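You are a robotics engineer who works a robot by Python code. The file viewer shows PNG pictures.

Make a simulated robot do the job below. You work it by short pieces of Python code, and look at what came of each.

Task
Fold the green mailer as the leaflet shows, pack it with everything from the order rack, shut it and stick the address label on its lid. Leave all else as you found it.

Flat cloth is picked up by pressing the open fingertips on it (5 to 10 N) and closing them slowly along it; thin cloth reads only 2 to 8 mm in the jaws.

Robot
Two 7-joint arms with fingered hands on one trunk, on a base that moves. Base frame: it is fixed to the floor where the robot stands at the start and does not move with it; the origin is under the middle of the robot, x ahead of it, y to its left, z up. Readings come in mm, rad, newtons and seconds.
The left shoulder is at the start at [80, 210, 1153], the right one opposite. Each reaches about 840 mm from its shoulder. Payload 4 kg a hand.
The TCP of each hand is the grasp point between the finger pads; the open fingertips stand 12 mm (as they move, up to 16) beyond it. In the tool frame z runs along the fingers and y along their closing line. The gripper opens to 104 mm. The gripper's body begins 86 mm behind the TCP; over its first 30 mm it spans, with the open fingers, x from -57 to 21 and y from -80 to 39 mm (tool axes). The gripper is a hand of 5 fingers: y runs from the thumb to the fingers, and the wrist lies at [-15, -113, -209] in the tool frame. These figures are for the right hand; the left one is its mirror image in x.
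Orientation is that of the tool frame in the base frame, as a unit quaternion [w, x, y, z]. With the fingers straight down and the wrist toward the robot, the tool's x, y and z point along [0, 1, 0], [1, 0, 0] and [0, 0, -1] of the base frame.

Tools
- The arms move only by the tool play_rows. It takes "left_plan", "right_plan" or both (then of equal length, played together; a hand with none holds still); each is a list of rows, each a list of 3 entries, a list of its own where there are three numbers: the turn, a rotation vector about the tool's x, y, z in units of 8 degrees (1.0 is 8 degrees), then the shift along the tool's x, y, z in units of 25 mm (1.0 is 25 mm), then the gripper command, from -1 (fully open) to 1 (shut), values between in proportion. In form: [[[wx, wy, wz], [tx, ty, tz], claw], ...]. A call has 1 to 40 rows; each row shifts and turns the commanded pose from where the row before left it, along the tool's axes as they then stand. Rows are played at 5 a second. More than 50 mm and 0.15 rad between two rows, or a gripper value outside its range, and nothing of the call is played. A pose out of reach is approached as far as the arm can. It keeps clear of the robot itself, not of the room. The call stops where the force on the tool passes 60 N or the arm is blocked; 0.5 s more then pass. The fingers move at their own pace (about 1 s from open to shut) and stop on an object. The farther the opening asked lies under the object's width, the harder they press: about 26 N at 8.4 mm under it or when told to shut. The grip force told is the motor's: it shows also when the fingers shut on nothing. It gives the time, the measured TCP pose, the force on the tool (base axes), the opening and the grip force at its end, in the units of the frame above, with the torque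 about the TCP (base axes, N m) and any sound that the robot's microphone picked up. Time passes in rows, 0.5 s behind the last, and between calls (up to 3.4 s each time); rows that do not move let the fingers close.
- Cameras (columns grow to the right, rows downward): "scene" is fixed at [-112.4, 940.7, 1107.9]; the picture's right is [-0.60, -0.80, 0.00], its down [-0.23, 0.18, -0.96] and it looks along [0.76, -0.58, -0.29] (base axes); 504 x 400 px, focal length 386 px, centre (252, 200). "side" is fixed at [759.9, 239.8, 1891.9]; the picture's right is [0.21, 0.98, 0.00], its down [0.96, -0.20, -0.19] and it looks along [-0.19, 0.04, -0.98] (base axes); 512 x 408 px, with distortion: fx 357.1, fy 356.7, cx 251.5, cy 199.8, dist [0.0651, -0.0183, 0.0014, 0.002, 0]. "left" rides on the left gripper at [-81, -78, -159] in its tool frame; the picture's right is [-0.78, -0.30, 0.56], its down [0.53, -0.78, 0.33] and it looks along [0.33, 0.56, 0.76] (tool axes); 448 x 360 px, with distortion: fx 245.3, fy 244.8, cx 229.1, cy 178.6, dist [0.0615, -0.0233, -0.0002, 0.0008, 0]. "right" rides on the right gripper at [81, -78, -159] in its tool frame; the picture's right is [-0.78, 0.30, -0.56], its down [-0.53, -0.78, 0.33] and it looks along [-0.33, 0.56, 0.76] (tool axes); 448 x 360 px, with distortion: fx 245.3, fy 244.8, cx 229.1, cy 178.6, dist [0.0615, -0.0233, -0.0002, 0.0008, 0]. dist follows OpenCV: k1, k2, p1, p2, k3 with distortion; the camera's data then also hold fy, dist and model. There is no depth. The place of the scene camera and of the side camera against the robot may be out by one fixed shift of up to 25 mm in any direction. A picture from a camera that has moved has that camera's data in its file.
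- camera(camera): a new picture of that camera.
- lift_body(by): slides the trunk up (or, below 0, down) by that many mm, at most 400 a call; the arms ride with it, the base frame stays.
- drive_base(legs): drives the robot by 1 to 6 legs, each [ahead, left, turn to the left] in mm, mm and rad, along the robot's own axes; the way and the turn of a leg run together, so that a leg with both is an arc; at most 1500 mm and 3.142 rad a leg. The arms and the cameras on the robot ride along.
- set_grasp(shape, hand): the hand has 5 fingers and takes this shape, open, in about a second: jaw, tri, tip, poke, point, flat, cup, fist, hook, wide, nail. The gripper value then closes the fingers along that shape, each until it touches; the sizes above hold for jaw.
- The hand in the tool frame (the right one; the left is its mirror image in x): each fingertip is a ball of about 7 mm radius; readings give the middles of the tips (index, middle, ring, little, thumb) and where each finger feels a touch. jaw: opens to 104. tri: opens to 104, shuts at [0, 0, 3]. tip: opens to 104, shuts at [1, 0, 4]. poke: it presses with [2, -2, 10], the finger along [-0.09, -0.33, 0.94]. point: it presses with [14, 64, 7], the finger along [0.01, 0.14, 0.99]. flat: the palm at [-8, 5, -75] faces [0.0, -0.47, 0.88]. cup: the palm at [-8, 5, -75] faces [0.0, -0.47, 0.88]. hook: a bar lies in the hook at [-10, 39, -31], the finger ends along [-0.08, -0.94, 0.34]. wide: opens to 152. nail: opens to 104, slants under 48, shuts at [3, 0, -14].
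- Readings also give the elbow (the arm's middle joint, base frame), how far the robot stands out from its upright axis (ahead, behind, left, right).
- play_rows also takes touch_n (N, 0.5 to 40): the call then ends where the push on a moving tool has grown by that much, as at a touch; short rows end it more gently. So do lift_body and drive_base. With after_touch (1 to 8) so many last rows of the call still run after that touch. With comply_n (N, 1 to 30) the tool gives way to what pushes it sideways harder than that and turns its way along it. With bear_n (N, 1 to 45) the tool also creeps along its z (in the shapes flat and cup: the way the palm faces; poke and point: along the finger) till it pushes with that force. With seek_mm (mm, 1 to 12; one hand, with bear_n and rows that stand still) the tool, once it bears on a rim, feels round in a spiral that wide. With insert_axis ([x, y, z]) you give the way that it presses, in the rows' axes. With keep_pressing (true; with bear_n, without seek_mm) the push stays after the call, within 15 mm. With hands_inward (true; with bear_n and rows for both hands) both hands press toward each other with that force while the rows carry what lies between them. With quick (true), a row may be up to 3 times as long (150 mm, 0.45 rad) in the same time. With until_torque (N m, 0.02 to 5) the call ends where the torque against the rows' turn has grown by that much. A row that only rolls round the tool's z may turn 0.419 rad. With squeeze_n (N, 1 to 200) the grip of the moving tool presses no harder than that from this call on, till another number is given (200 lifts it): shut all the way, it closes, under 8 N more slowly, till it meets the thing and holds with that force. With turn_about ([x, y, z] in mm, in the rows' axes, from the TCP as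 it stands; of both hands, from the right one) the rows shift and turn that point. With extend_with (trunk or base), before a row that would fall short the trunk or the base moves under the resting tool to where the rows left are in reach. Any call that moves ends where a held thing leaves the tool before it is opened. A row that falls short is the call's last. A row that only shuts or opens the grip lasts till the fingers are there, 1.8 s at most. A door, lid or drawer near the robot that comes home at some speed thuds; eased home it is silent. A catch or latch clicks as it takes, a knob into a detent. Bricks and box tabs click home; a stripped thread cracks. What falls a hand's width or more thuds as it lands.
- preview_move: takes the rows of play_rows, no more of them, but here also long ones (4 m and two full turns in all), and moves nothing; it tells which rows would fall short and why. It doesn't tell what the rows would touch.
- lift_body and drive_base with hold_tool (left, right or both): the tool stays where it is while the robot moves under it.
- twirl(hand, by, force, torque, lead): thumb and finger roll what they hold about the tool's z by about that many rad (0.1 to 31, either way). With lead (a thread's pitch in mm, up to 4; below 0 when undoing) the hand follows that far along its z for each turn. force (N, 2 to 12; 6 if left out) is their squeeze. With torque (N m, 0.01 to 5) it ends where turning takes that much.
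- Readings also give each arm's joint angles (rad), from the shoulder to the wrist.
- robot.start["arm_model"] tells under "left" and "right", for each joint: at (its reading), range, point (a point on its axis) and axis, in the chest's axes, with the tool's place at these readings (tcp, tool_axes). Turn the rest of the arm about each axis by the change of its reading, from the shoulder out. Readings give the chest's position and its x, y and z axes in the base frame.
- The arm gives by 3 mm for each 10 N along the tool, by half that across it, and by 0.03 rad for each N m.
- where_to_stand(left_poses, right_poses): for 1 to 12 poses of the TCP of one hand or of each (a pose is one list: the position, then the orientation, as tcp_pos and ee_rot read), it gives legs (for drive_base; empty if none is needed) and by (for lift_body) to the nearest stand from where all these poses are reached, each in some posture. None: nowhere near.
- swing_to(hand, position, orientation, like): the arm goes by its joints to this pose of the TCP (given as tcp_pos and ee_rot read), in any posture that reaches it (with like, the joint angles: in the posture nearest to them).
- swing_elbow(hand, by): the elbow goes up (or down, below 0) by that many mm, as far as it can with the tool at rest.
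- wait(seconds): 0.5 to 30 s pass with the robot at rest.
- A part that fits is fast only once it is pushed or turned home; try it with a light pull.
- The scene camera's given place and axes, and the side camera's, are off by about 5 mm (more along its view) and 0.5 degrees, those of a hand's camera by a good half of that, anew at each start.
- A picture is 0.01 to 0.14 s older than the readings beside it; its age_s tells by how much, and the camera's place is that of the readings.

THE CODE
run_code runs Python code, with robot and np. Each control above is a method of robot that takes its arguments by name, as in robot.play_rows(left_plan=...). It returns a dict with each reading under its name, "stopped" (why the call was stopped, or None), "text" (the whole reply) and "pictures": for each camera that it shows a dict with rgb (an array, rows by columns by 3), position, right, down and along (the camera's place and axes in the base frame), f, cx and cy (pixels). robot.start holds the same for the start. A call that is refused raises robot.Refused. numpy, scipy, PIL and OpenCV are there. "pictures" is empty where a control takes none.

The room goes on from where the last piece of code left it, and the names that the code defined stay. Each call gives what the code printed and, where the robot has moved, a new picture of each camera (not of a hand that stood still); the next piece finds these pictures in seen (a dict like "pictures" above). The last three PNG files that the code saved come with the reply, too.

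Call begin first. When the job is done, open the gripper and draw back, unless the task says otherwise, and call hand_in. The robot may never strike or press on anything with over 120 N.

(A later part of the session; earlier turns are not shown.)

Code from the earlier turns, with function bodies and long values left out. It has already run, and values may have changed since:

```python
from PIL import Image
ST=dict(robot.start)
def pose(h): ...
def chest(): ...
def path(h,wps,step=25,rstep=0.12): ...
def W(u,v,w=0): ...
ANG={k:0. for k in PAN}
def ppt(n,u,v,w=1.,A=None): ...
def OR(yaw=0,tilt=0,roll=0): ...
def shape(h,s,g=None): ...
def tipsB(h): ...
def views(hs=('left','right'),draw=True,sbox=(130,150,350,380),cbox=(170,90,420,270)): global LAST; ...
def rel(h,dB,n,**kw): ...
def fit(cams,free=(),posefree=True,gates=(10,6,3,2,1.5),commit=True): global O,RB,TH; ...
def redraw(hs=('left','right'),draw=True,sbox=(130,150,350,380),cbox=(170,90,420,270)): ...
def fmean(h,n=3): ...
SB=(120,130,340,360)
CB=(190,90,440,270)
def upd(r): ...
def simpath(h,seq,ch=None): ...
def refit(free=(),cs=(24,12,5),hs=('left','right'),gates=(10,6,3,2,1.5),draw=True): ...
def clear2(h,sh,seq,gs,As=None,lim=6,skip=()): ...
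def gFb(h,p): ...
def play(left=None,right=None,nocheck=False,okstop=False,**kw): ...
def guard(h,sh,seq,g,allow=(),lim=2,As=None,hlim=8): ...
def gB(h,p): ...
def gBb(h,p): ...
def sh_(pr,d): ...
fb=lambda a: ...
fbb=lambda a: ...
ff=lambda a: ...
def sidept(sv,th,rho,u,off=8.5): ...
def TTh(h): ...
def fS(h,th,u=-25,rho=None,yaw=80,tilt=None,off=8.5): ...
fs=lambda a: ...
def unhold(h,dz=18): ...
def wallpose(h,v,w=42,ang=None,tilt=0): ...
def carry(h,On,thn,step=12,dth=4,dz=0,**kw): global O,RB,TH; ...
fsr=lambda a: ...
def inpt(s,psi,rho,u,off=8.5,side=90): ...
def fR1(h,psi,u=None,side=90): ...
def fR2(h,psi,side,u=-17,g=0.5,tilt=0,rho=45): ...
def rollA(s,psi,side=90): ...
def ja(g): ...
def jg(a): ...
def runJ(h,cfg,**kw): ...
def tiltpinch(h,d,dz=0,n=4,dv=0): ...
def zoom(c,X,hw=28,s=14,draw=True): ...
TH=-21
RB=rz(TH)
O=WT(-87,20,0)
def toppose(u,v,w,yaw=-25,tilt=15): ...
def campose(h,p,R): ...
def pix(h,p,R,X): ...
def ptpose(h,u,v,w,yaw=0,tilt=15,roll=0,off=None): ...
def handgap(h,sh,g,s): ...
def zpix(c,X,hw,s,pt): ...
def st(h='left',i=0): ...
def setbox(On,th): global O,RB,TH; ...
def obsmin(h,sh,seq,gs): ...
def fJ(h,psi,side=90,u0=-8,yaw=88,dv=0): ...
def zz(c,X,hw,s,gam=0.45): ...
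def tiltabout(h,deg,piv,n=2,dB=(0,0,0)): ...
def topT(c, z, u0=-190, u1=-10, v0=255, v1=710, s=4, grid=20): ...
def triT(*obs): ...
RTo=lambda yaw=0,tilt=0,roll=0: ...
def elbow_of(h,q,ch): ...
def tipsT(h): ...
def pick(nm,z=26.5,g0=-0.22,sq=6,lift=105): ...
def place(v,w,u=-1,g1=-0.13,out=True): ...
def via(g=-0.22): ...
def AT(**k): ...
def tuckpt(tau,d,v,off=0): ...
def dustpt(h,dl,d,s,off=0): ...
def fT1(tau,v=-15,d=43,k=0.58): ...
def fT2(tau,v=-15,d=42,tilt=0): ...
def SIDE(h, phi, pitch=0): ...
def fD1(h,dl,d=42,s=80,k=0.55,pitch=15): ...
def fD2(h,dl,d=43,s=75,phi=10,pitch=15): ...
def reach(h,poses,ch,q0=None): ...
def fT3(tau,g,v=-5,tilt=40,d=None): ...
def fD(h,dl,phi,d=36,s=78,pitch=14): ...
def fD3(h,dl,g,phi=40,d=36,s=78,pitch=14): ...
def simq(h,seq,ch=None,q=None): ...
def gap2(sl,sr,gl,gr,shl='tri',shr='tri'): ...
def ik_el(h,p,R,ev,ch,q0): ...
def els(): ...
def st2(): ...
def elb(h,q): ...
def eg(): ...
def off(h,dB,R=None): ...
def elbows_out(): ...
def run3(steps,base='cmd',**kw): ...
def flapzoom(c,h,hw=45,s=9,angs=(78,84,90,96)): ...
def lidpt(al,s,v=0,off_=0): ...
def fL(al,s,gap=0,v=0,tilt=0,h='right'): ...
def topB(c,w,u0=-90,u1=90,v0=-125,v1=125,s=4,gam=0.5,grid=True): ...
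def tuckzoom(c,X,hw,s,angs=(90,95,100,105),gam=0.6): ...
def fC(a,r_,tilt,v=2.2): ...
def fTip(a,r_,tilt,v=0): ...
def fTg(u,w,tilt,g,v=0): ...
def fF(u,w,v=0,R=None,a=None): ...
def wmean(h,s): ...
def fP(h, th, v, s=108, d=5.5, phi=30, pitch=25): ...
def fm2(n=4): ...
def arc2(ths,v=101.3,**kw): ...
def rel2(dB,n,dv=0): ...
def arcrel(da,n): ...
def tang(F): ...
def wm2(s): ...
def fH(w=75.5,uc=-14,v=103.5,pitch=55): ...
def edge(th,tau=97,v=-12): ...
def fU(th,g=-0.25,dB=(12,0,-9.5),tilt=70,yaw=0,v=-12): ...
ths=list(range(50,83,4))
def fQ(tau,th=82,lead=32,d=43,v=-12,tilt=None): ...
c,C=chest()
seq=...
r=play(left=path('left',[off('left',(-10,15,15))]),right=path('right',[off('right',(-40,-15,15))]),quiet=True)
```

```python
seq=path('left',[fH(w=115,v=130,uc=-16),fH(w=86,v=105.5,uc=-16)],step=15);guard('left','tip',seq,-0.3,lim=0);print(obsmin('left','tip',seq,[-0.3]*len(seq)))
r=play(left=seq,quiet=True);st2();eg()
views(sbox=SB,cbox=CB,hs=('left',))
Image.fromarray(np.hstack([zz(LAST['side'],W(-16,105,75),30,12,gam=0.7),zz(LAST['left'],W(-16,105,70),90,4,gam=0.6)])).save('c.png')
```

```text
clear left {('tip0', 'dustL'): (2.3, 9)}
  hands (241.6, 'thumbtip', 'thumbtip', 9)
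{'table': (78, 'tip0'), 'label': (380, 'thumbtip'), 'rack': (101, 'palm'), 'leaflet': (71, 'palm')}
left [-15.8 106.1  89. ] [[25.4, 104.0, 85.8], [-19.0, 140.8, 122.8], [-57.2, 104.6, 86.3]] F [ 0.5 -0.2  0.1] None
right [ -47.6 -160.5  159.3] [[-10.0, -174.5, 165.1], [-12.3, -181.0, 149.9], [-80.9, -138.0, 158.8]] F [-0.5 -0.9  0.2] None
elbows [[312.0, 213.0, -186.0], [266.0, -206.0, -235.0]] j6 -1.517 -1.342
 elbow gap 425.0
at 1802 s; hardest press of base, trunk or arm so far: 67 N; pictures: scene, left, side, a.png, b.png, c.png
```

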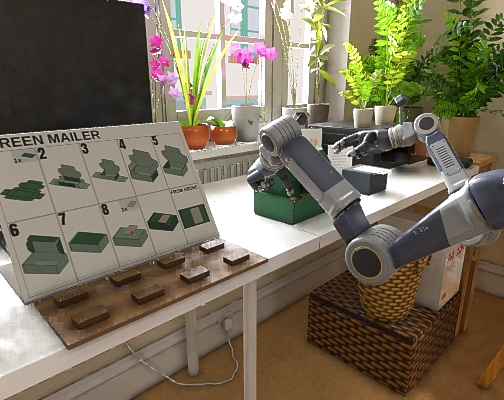

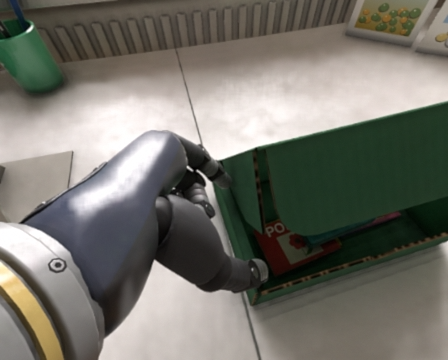

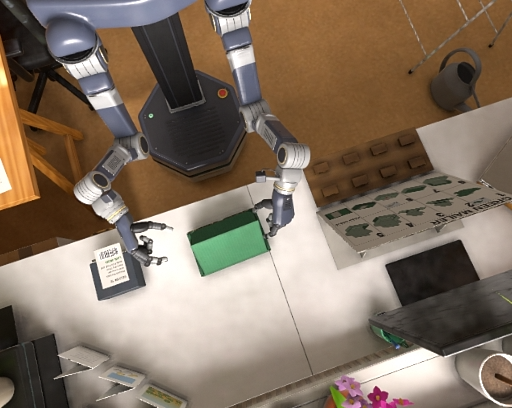

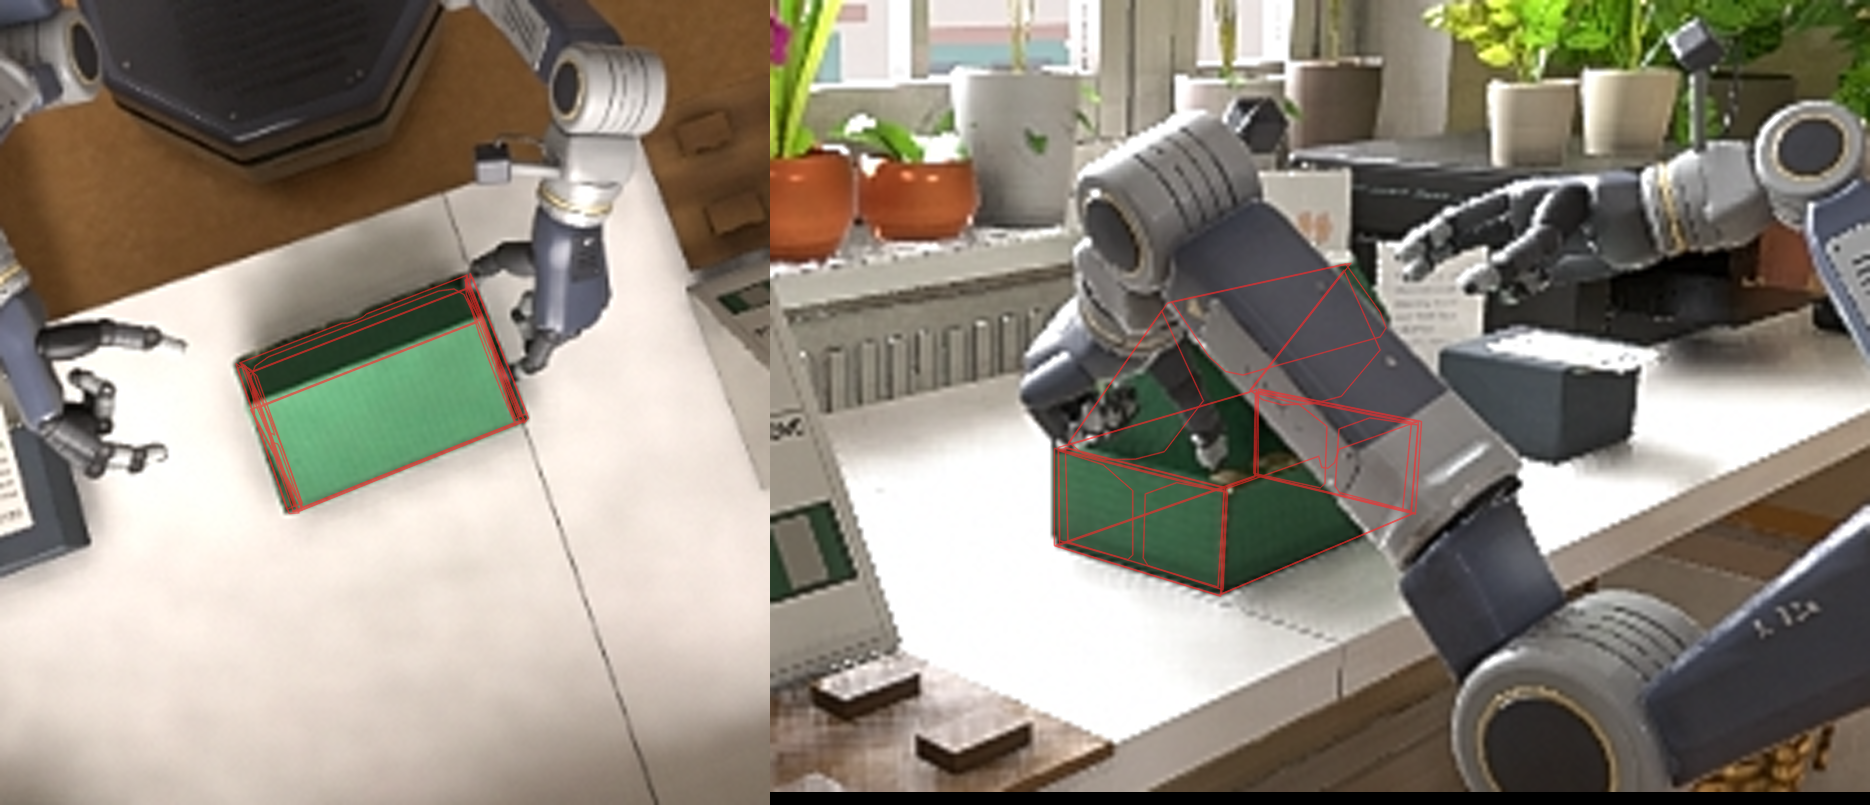

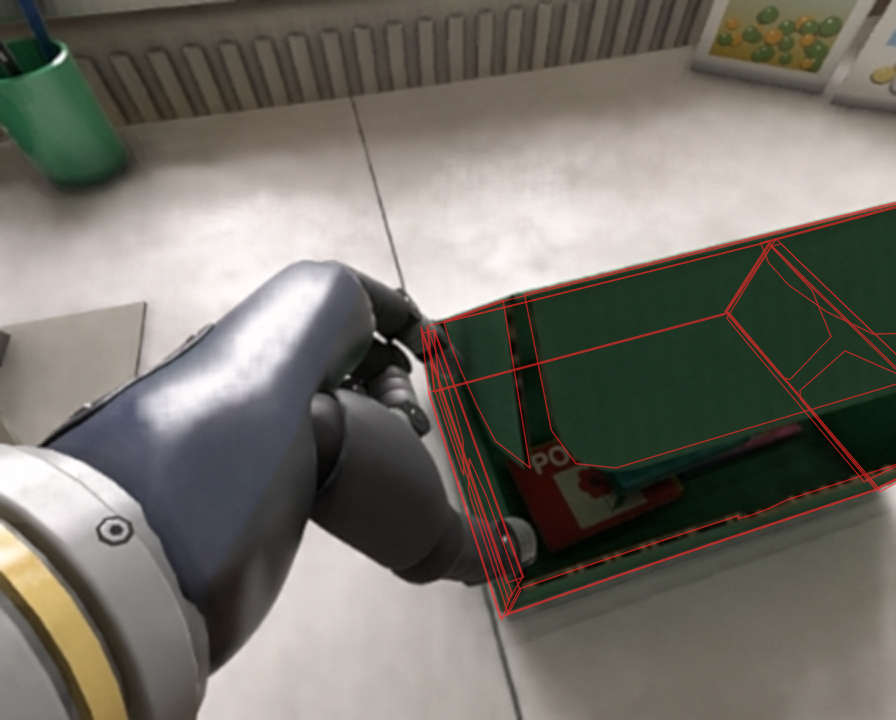

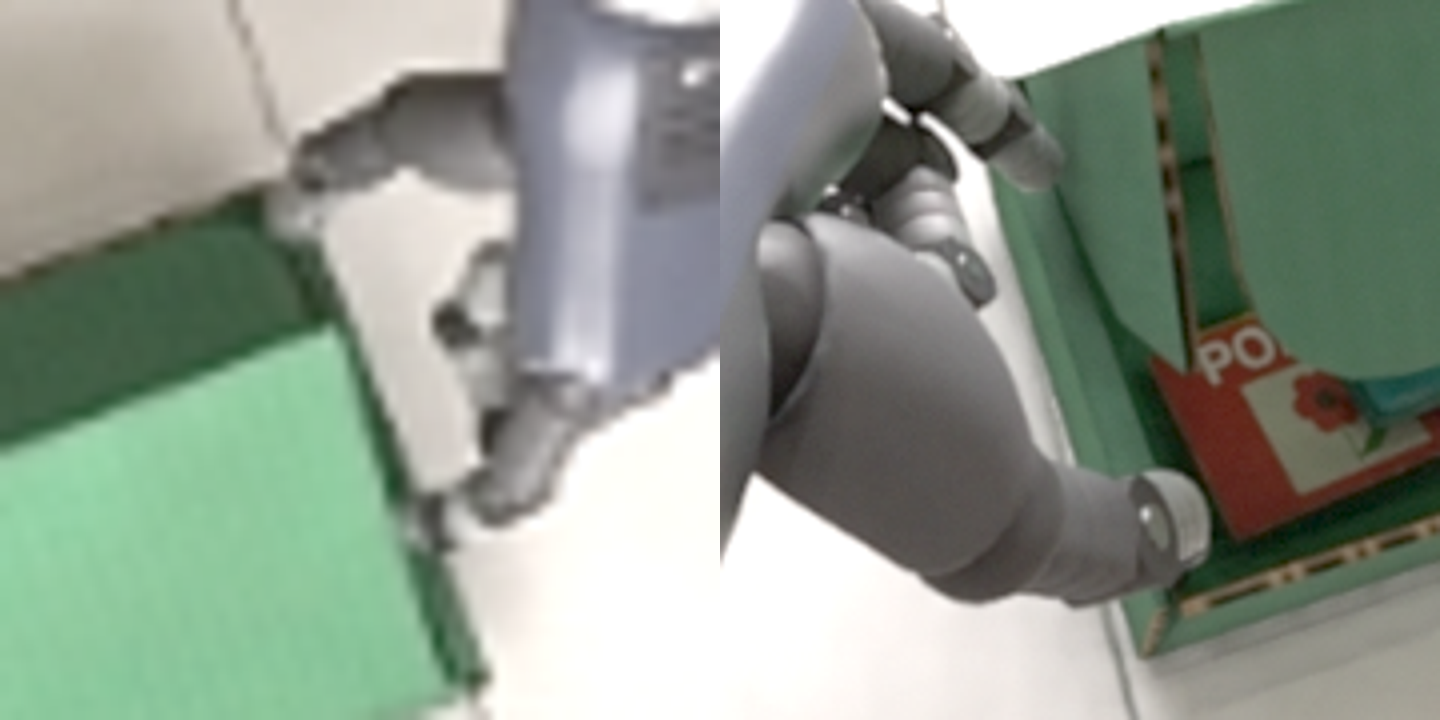

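```python
r=play(left=[fH(w=w_,v=105,uc=-11) for w_ in(85,83,81,79,77,75,73,71)],quiet=True,touch_n=3);print(r['stopped'] and 'touch');st2()
r=rel('left',(0,0,-5),4);print(fmean('left',4),tipsB('left')[[0,4]].round(1).tolist(),ST.get('left_touch'))
s0=fU(52,dB=(-25,0,-14),tilt=66)
seq=path('right',[(W(-130,-140,170),OR(25,55,0)),s0],step=18,rstep=0.1);guard('right','tri',seq,-0.25,lim=8);print(obsmin('right','tri',seq,[-0.25]*len(seq)),simpath('right',seq))
r=play(right=seq,quiet=True);st2();eg();print(ST['right_joint angles'])
views(sbox=SB,cbox=CB)
```

```text
stopped: stopped in row 7 (left hand): the force on the tool changed by as much as was asked; the commanded pose now lies on the row's line, as far along as the tool got
touch
left [-11.1 107.5  80.4] [[30.1, 105.5, 77.2], [-14.2, 142.3, 114.2], [-53.3, 105.7, 77.4]] F [-0.5  0.8  0.7] [None, None, None, None, [5.1, -45.2, 10.8]]
right [ -47.7 -160.4  159.2] [[-10.1, -174.4, 165.0], [-12.4, -180.9, 149.8], [-80.9, -137.9, 158.7]] F [ 0.6 -0.4 -0.3] None
[-0.08  0.75  6.77] [[30.0, 106.7, 76.6], [-53.5, 106.0, 78.1]] [[4.2, 43.9, 10.6], None, None, None, [3.2, -46.1, 10.9]]
clear right {}
  hands (112.1, 'thumbtip', 'thumbtip', 22)
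{'table': (102, 'thumb'), 'label': (74, 'palm'), 'rack': (237, 'cam'), 'leaflet': (301, 'tip0')} (np.float64(-0.4815621123118148), np.float64(0.528314218576412), np.float64(0.06826009152372176), array([-0.71,  0.43,  0.24,  1.71, -1.04, -0.48,  0.78]))
left [-11.3 109.8  79.1] [[29.9, 107.7, 76.0], [-14.5, 144.7, 112.8], [-52.9, 104.7, 78.3]] F [-1.4  1.7  5.6] [[1.8, 44.7, 10.7], None, None, None, [1.0, -44.9, 11.8]]
right [-65.1 -11.7 148.8] [[-45.6, -3.5, 183.4], [-44.8, -20.1, 184.4], [-79.0, -11.0, 111.2]] F [-0.2  0.8  0.5] None
elbows [[310.0, 213.0, -187.0], [153.0, -140.0, -282.0]] j6 -1.487 -0.485
 elbow gap 398.0
[-0.695, 0.419, 0.225, 1.724, -1.005, -0.485, 0.745]
at 1812 s; hardest press of base, trunk or arm so far: 67 N; pictures: scene, right, left, side, a.png, b.png
```

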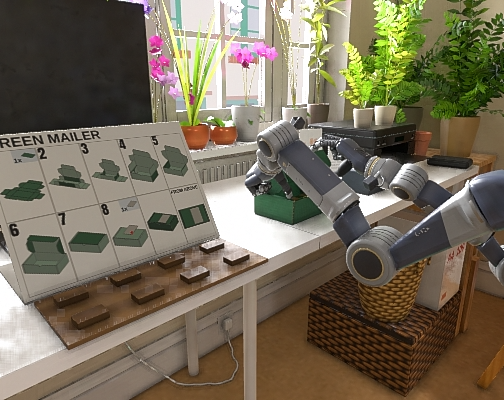

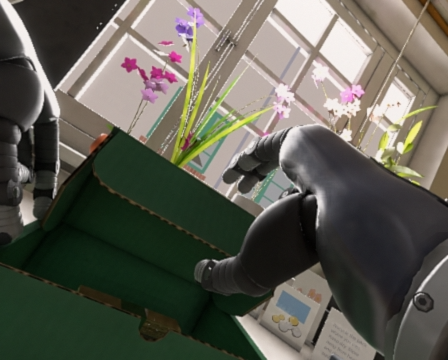

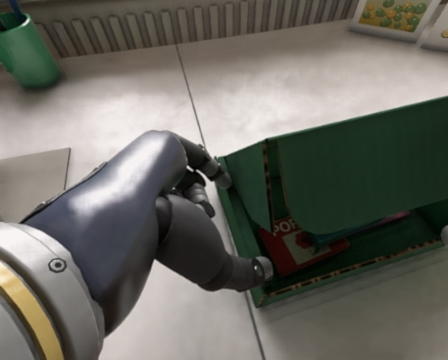

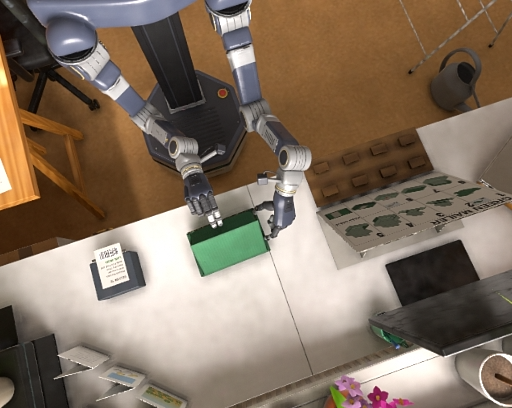

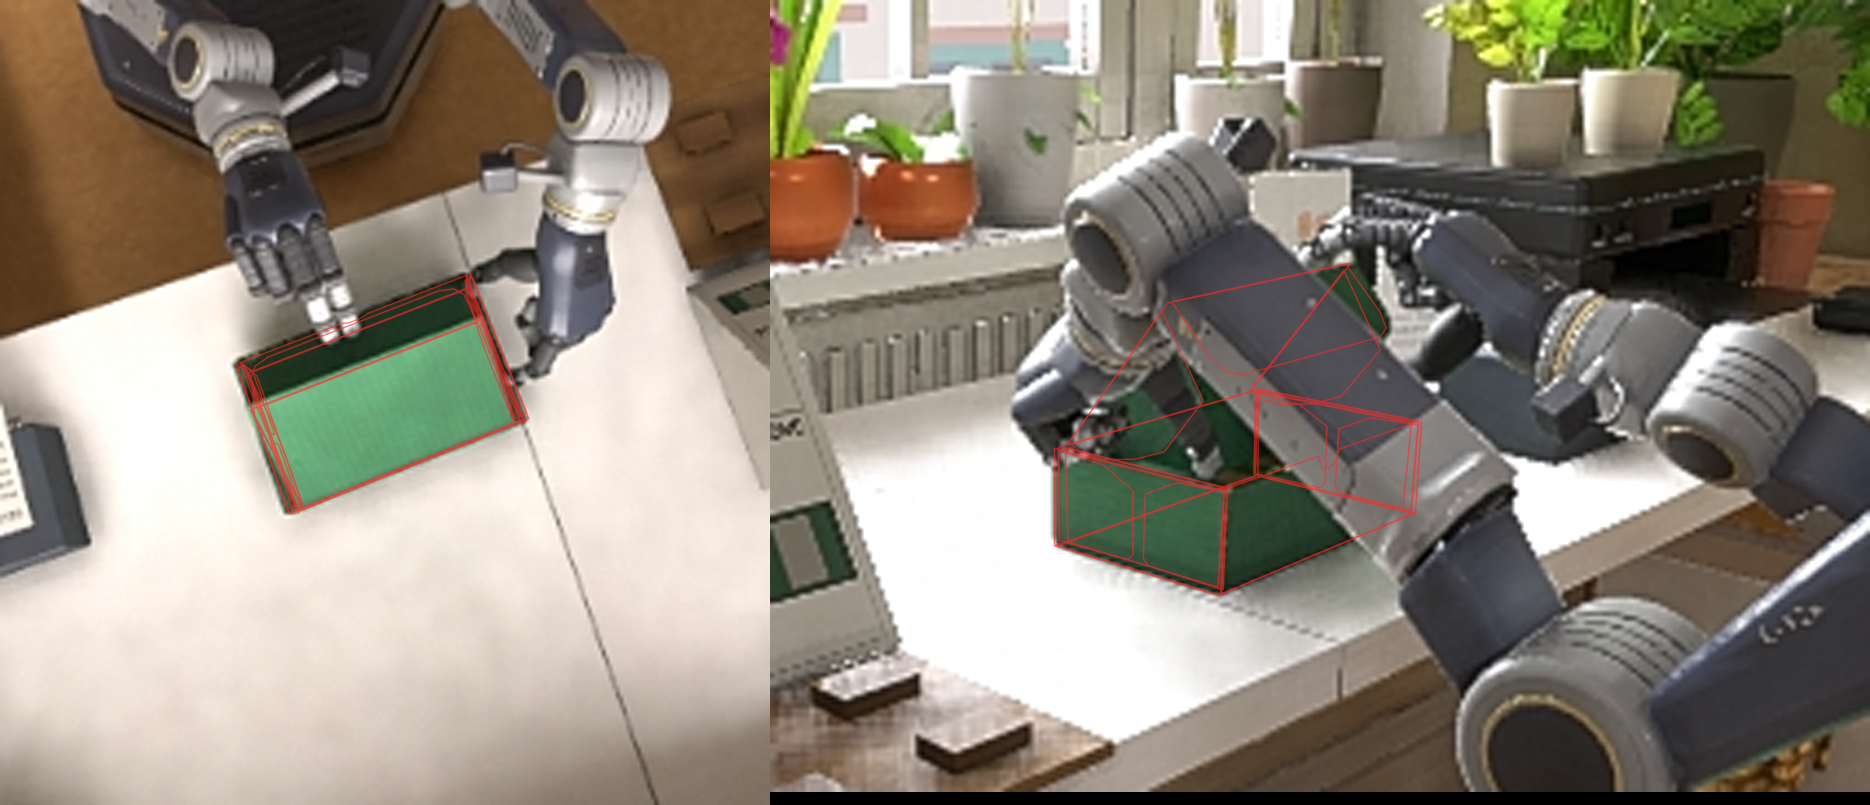

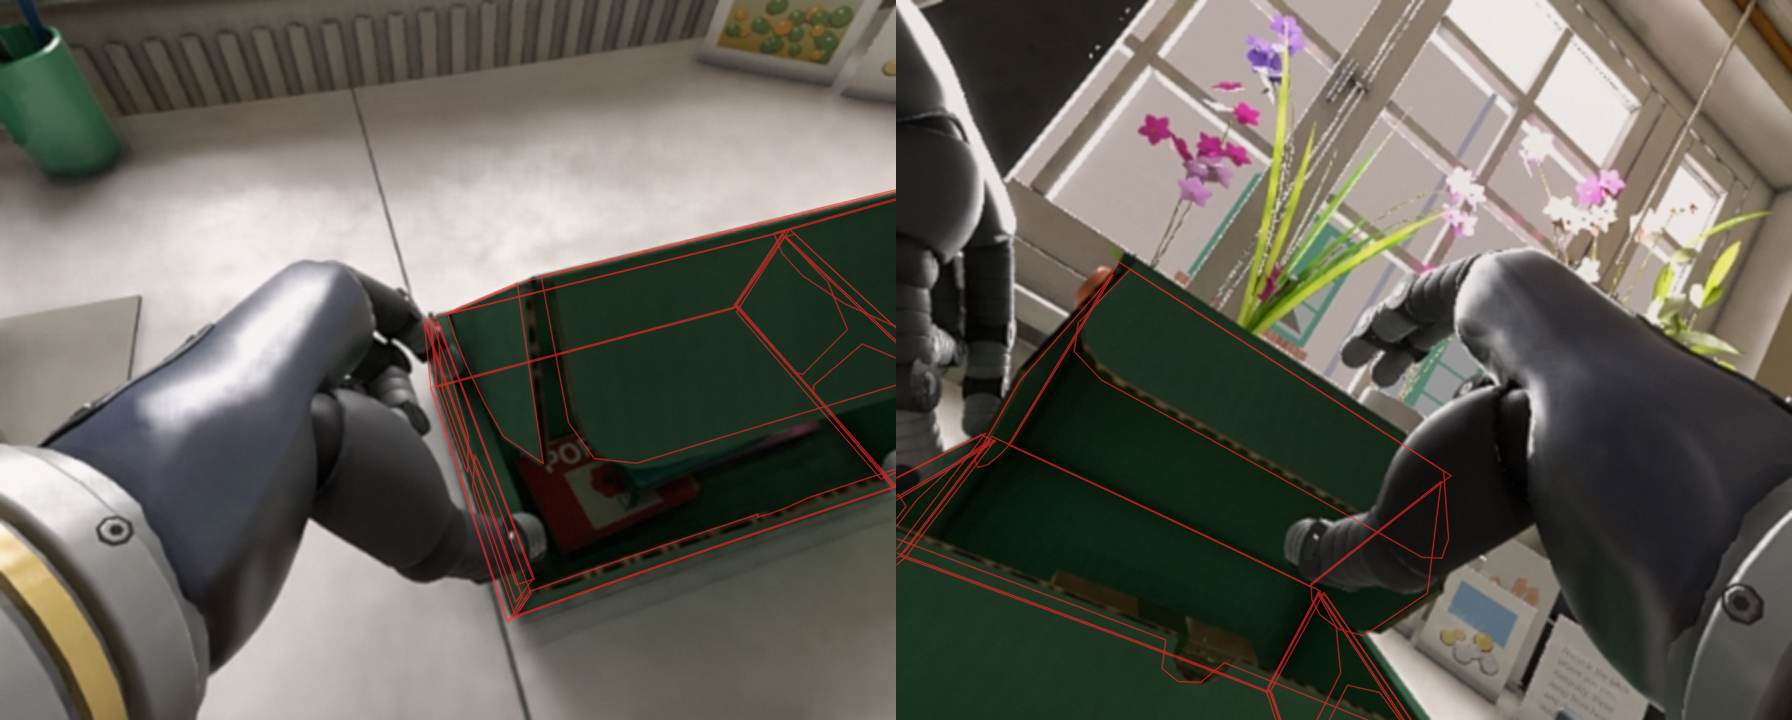

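```python
seq=path('right',[fU(52,dB=(13,0,-12),tilt=68)],step=7)
guard('right','tri',seq,-0.25,lim=0)
r=play(right=seq,quiet=True,touch_n=3);print(r['stopped'])
ths=np.arange(52,83,2.5);seq=[fU(t,dB=(13,0,-8),tilt=70) for t in ths]
guard('right','tri',seq,-0.25,lim=-2,As=[AT(lid=91-t) for t in ths])
r=play(right=seq,quiet=True);st2();print(fmean('right',6));ANG['lid']=91-ths[-1]
views(sbox=SB,cbox=CB)
```

```text
clear right {('thumbtip', 'tuck'): (4.1, 5), ('thumb', 'tuck'): (5.7, 5)}
  hands (108.5, 'thumb', 'thumbtip', 5)
None
clear right {('thumb', 'tuck'): (2.4, 11), ('thumbtip', 'tuck'): (0.4, 4)}
  hands (67.2, 'cam', 'cam', 12)
left [-13.1 108.5  78. ] [[26.5, 106.3, 74.7], [-17.1, 143.1, 110.7], [-55.8, 106.8, 75.7]] F [-0.3  1.7  2.6] [[-0.4, 44.3, 10.6], None, None, None, None]
right [ 17.3 -11.  208.3] [[34.3, -3.2, 244.3], [34.8, -19.8, 245.4], [6.4, -10.1, 169.7]] F [-0.1  0.2  0. ] [None, None, None, None, [0.5, -36.7, -20.3]]
[-0.38 -0.3  -0.6 ]
at 1819 s; hardest press of base, trunk or arm so far: 67 N; pictures: scene, right, left, side, a.png, b.png
```

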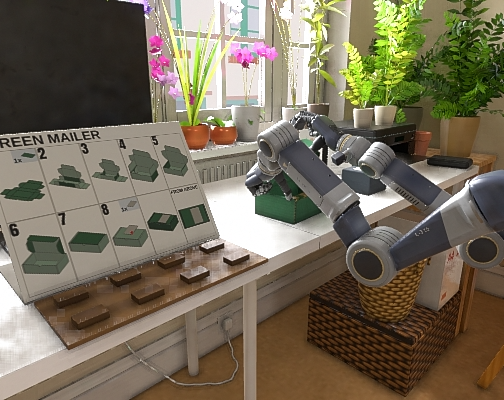

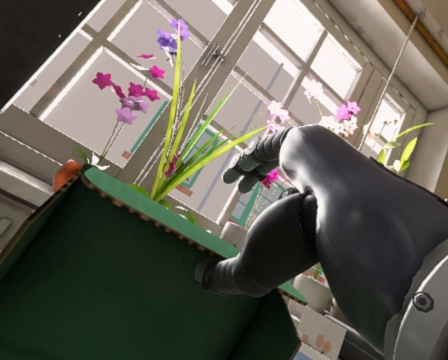

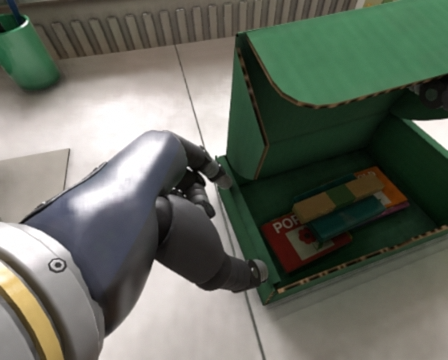

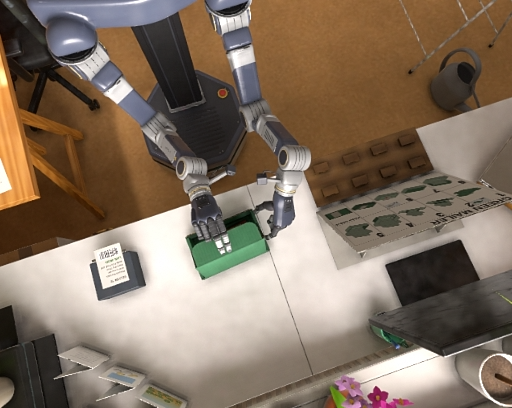

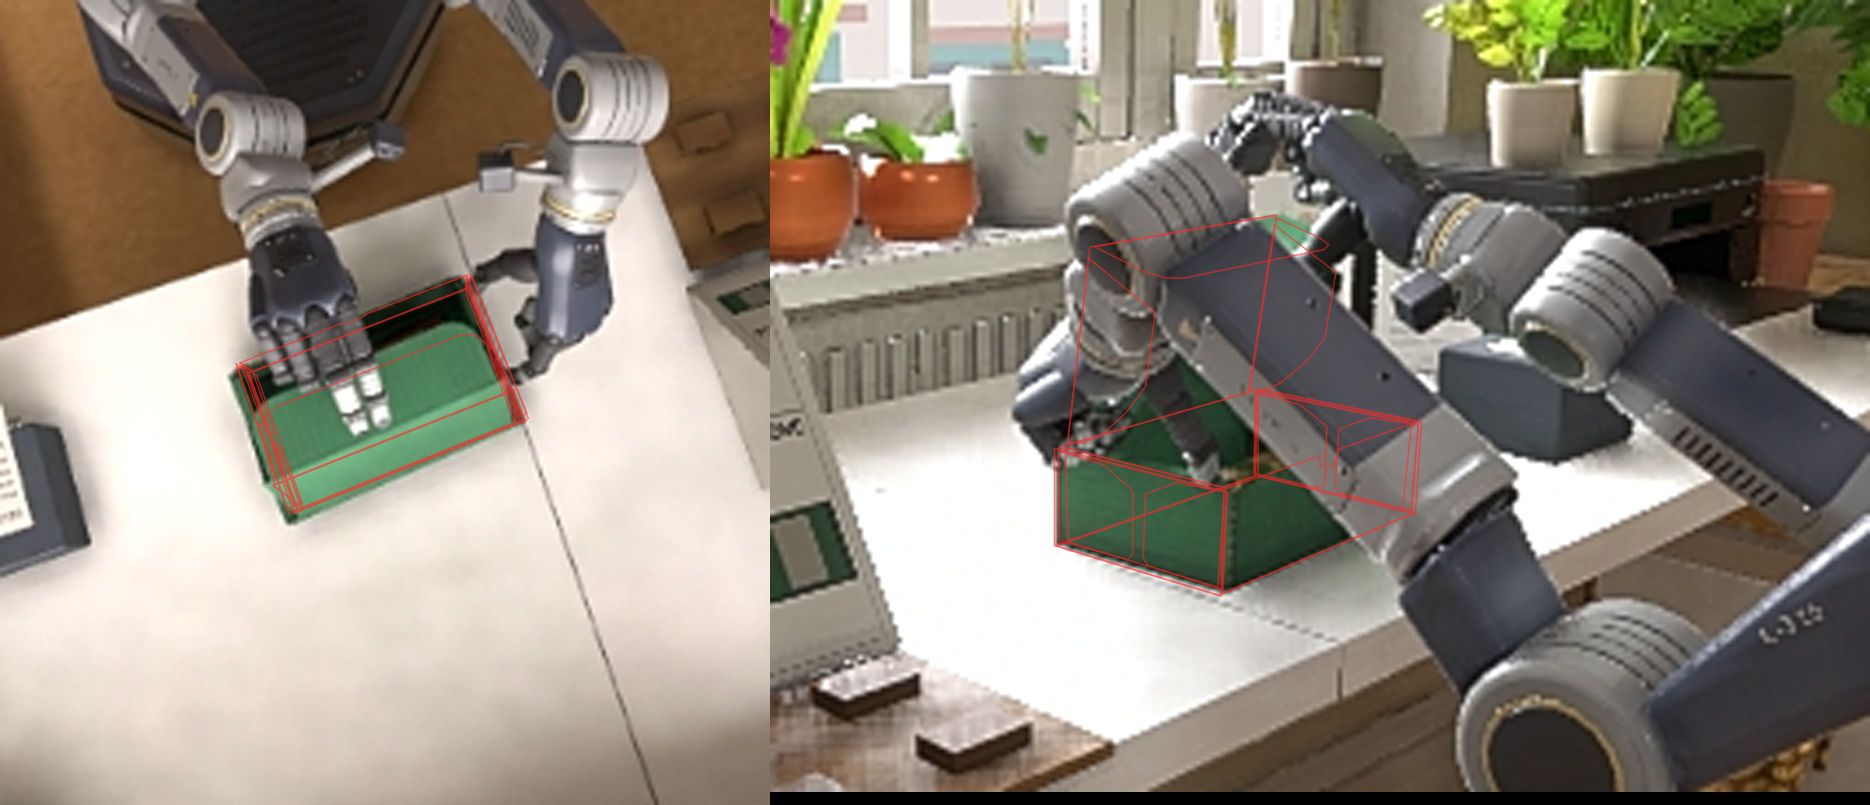

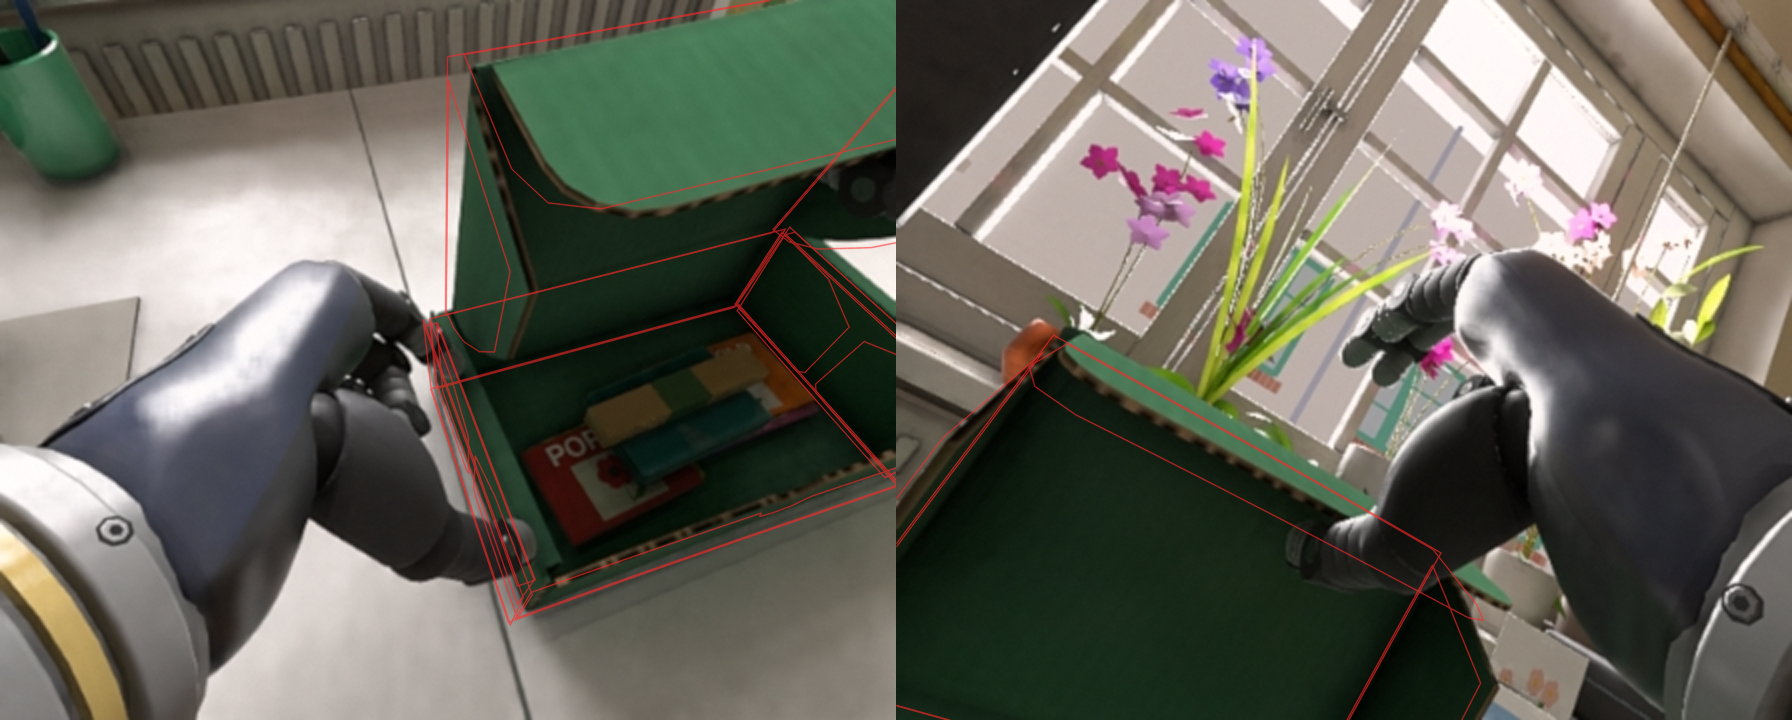

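```python
r=rel('left',(0,0,12),4)
setbox(O+RB@np.array([3,-6,0]),TH+2);ANG.update(lid=14,tuck=90)
views(sbox=SB,cbox=CB,draw=False)
fit([LAST['side'],LAST['scene']],('lid',),gates=(5,4,3,2,1.5));fit(list(LAST.values()),('lid',),gates=(4,3,2,1.5));redraw(('left','right'),sbox=SB,cbox=CB);st2()
Image.fromarray(np.hstack([tuckzoom(LAST['left'],W(*tuckpt(90,35,60)),64,7,angs=(80,85,90,95)),tuckzoom(LAST['right'],W(*tuckpt(90,35,60)),64,7,angs=(80,85,90,95))])).save('c.png')
```

```text
fit [667.46 199.88  11.7 ] {'lid': 18.2} rms 0.62 [277, 224]
fit [668.53 198.55  11.38] {'lid': 19.3} rms 0.60 [273, 225, 215, 9]
left [-13.4 115.2  87.8] [[27.6, 111.3, 84.2], [-16.1, 149.7, 120.6], [-56.1, 114.9, 85.7]] F [0.1 0.5 0.2] None
right [ 10.8  -4.9 208. ] [[28.1, 2.5, 243.9], [28.0, -14.2, 245.1], [-0.3, -4.3, 168.6]] F [-0.1  1.1 -0.4] [None, None, None, None, [1.0, -36.9, -21.9]]
at 1820 s; hardest press of base, trunk or arm so far: 67 N; pictures: scene, left, side, a.png, b.png, c.png
```

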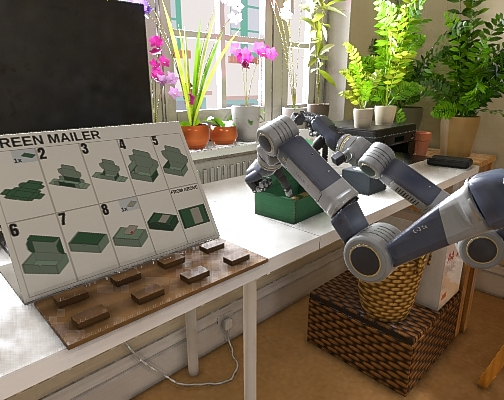

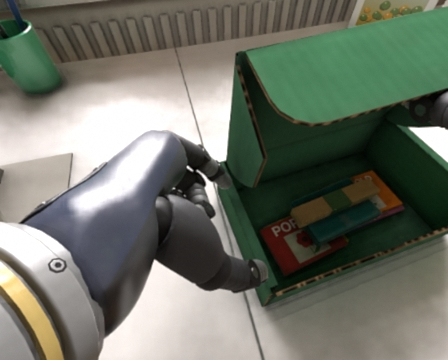

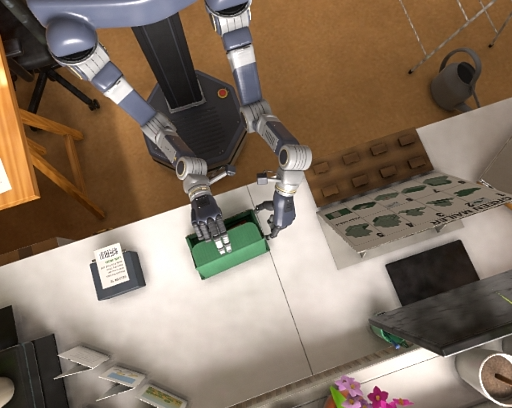

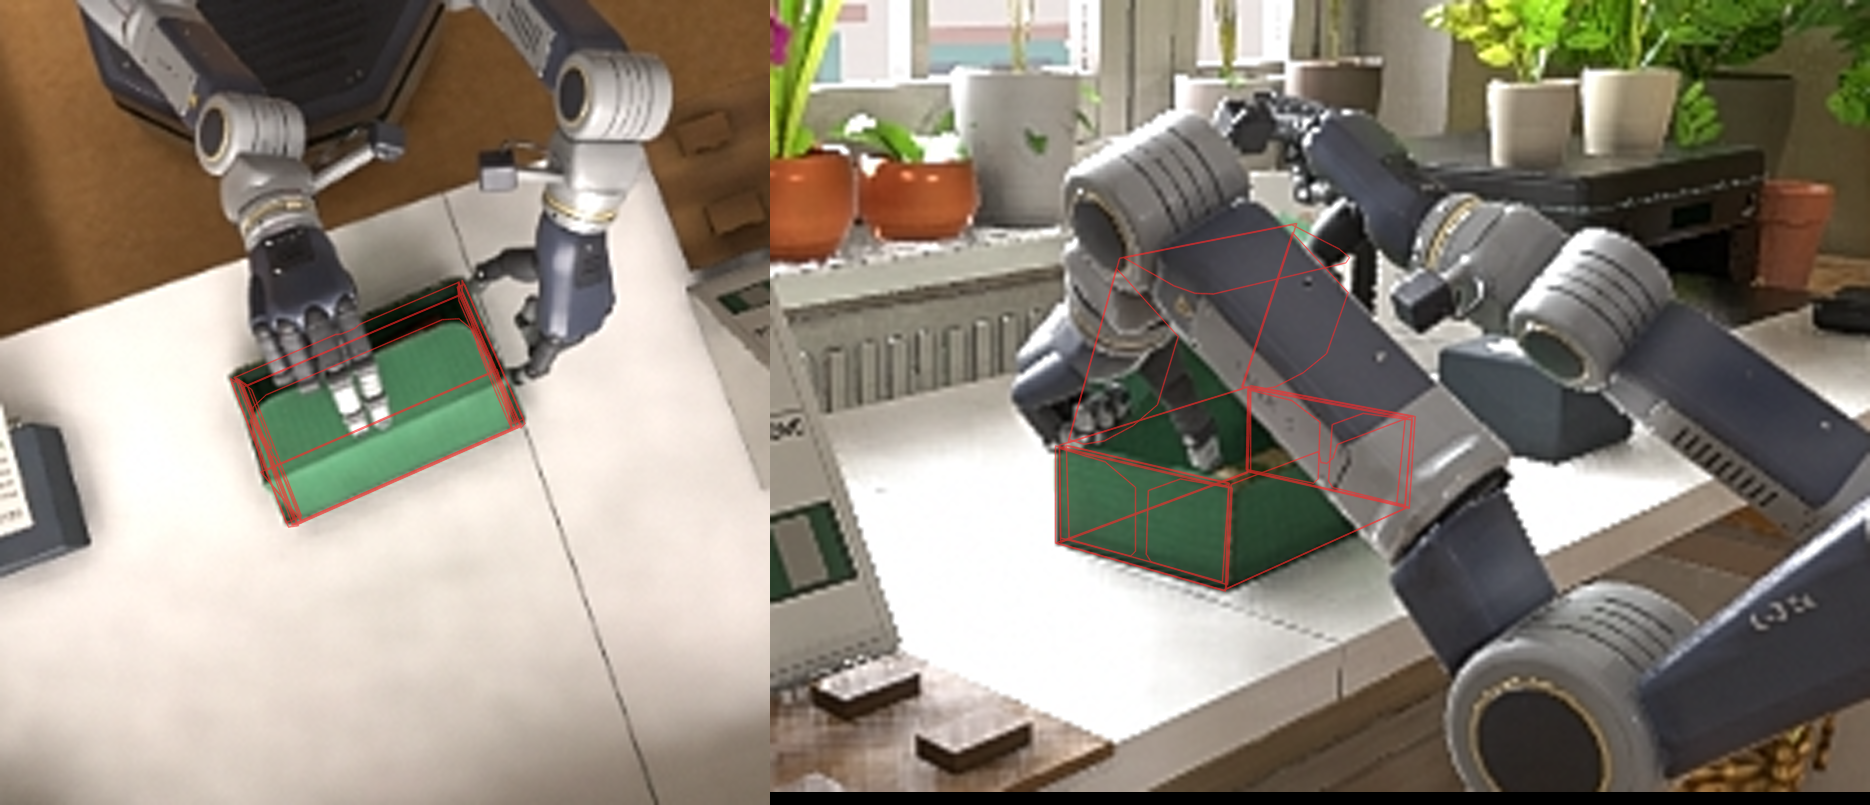

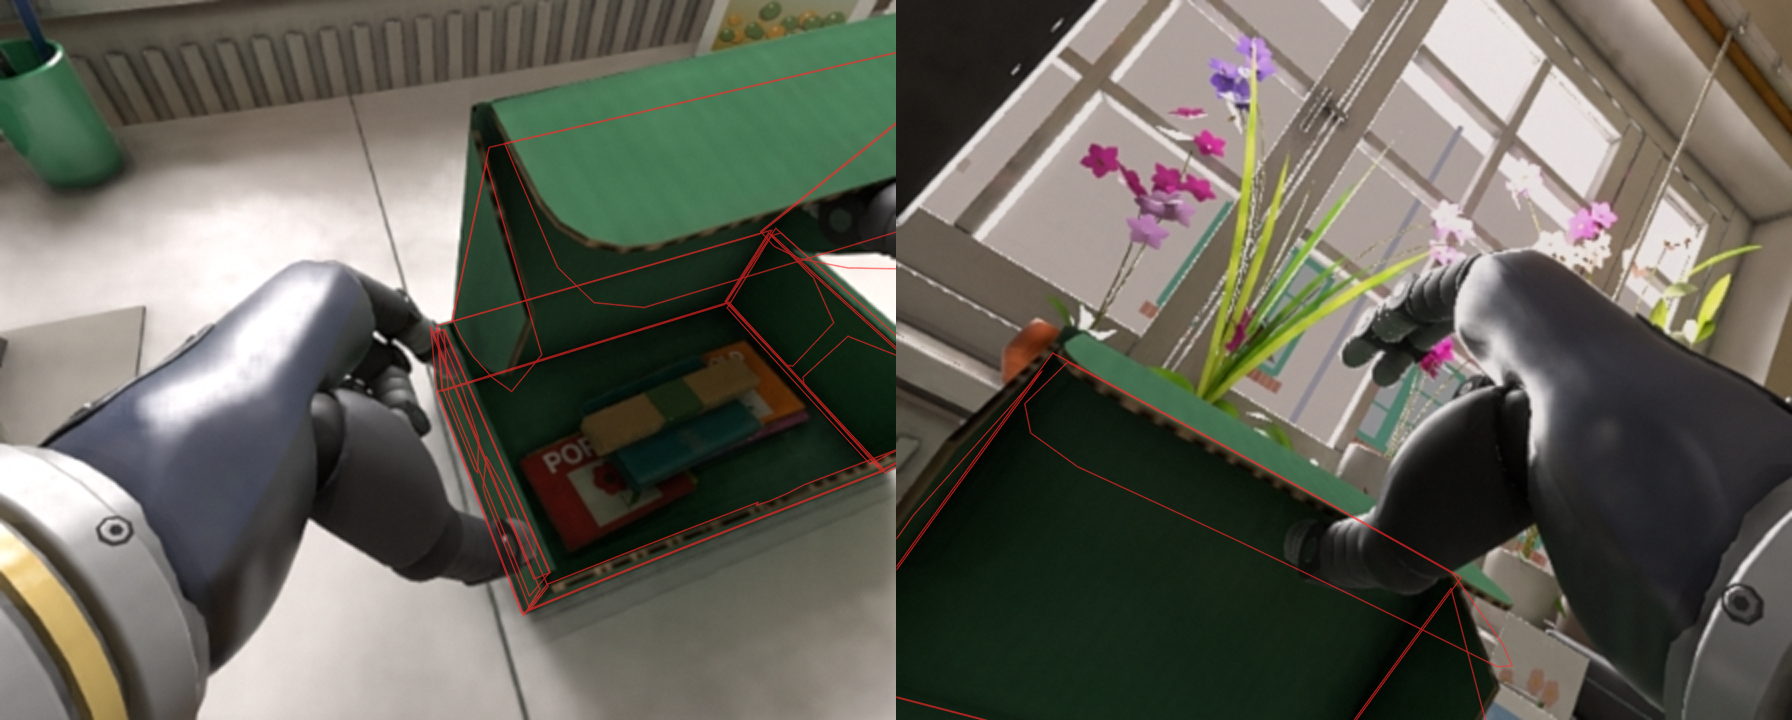

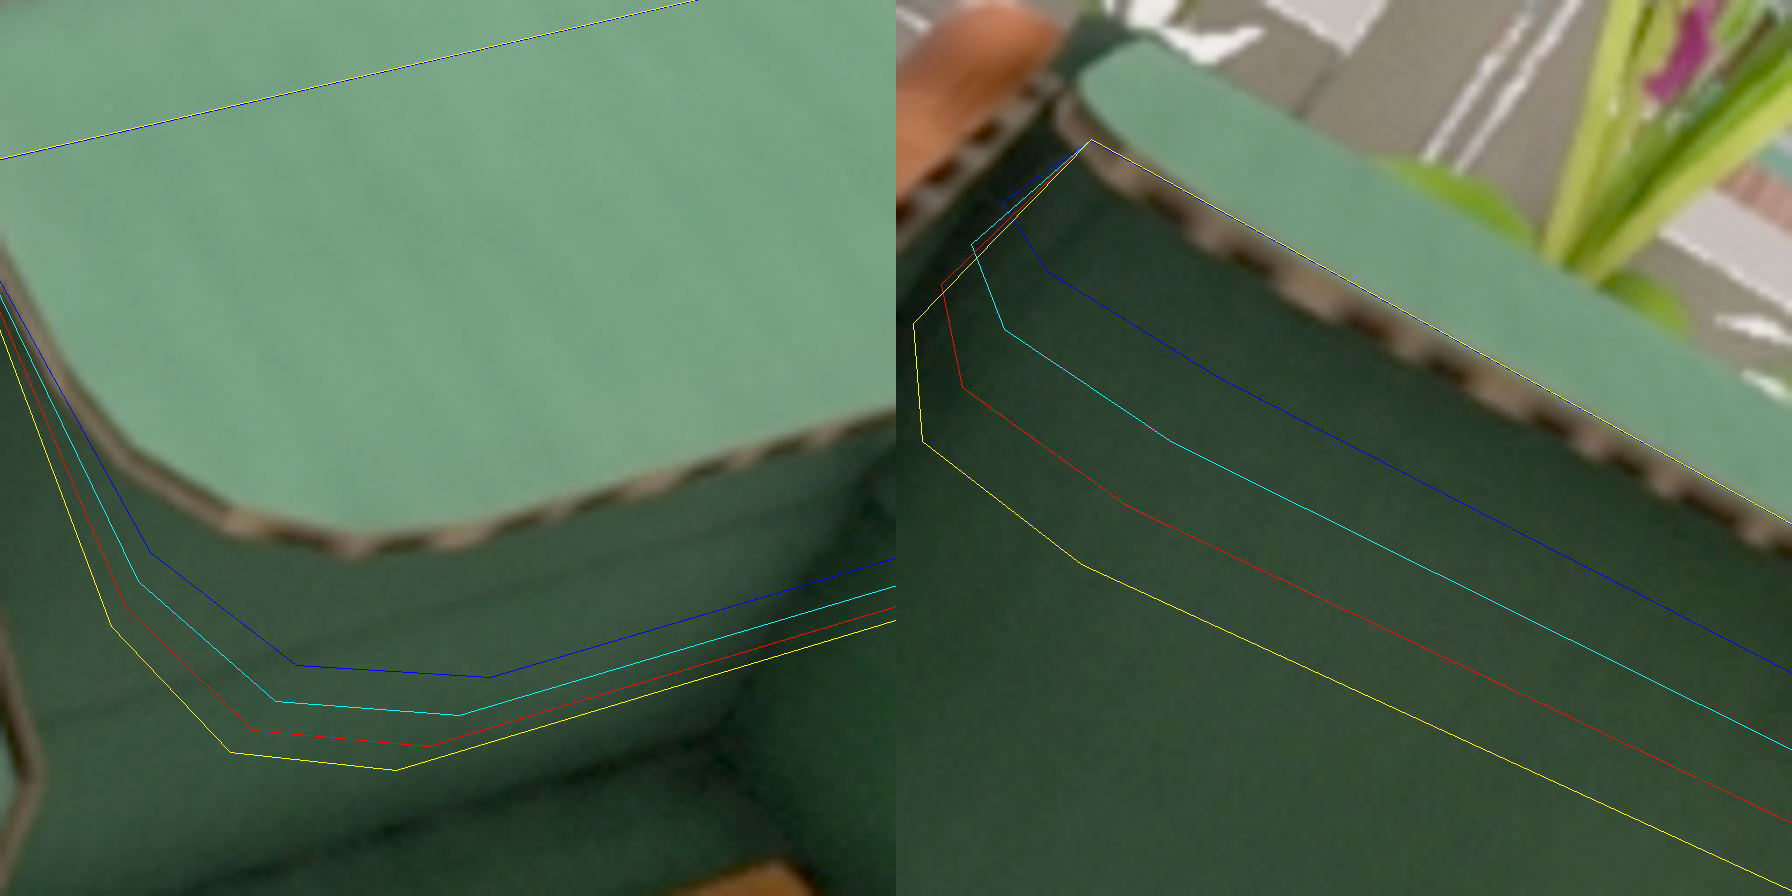

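```python
import inspect
ANG['lid']=12.5;ANG['tuck']=87
views(('left','right'),draw=True,sbox=SB,cbox=CB);st2()
```

```text
left [-13.4 115.2  87.8] [[27.6, 111.3, 84.2], [-16.1, 149.7, 120.6], [-56.1, 114.9, 85.7]] F [0.1 0.5 0.2] None
right [ 10.8  -4.9 208. ] [[28.1, 2.5, 243.9], [28.0, -14.2, 245.1], [-0.3, -4.3, 168.6]] F [-0.1  1.1 -0.4] [None, None, None, None, [1.0, -36.9, -21.9]]
at 1820 s; hardest press of base, trunk or arm so far: 67 N; pictures: a.png, b.png
```

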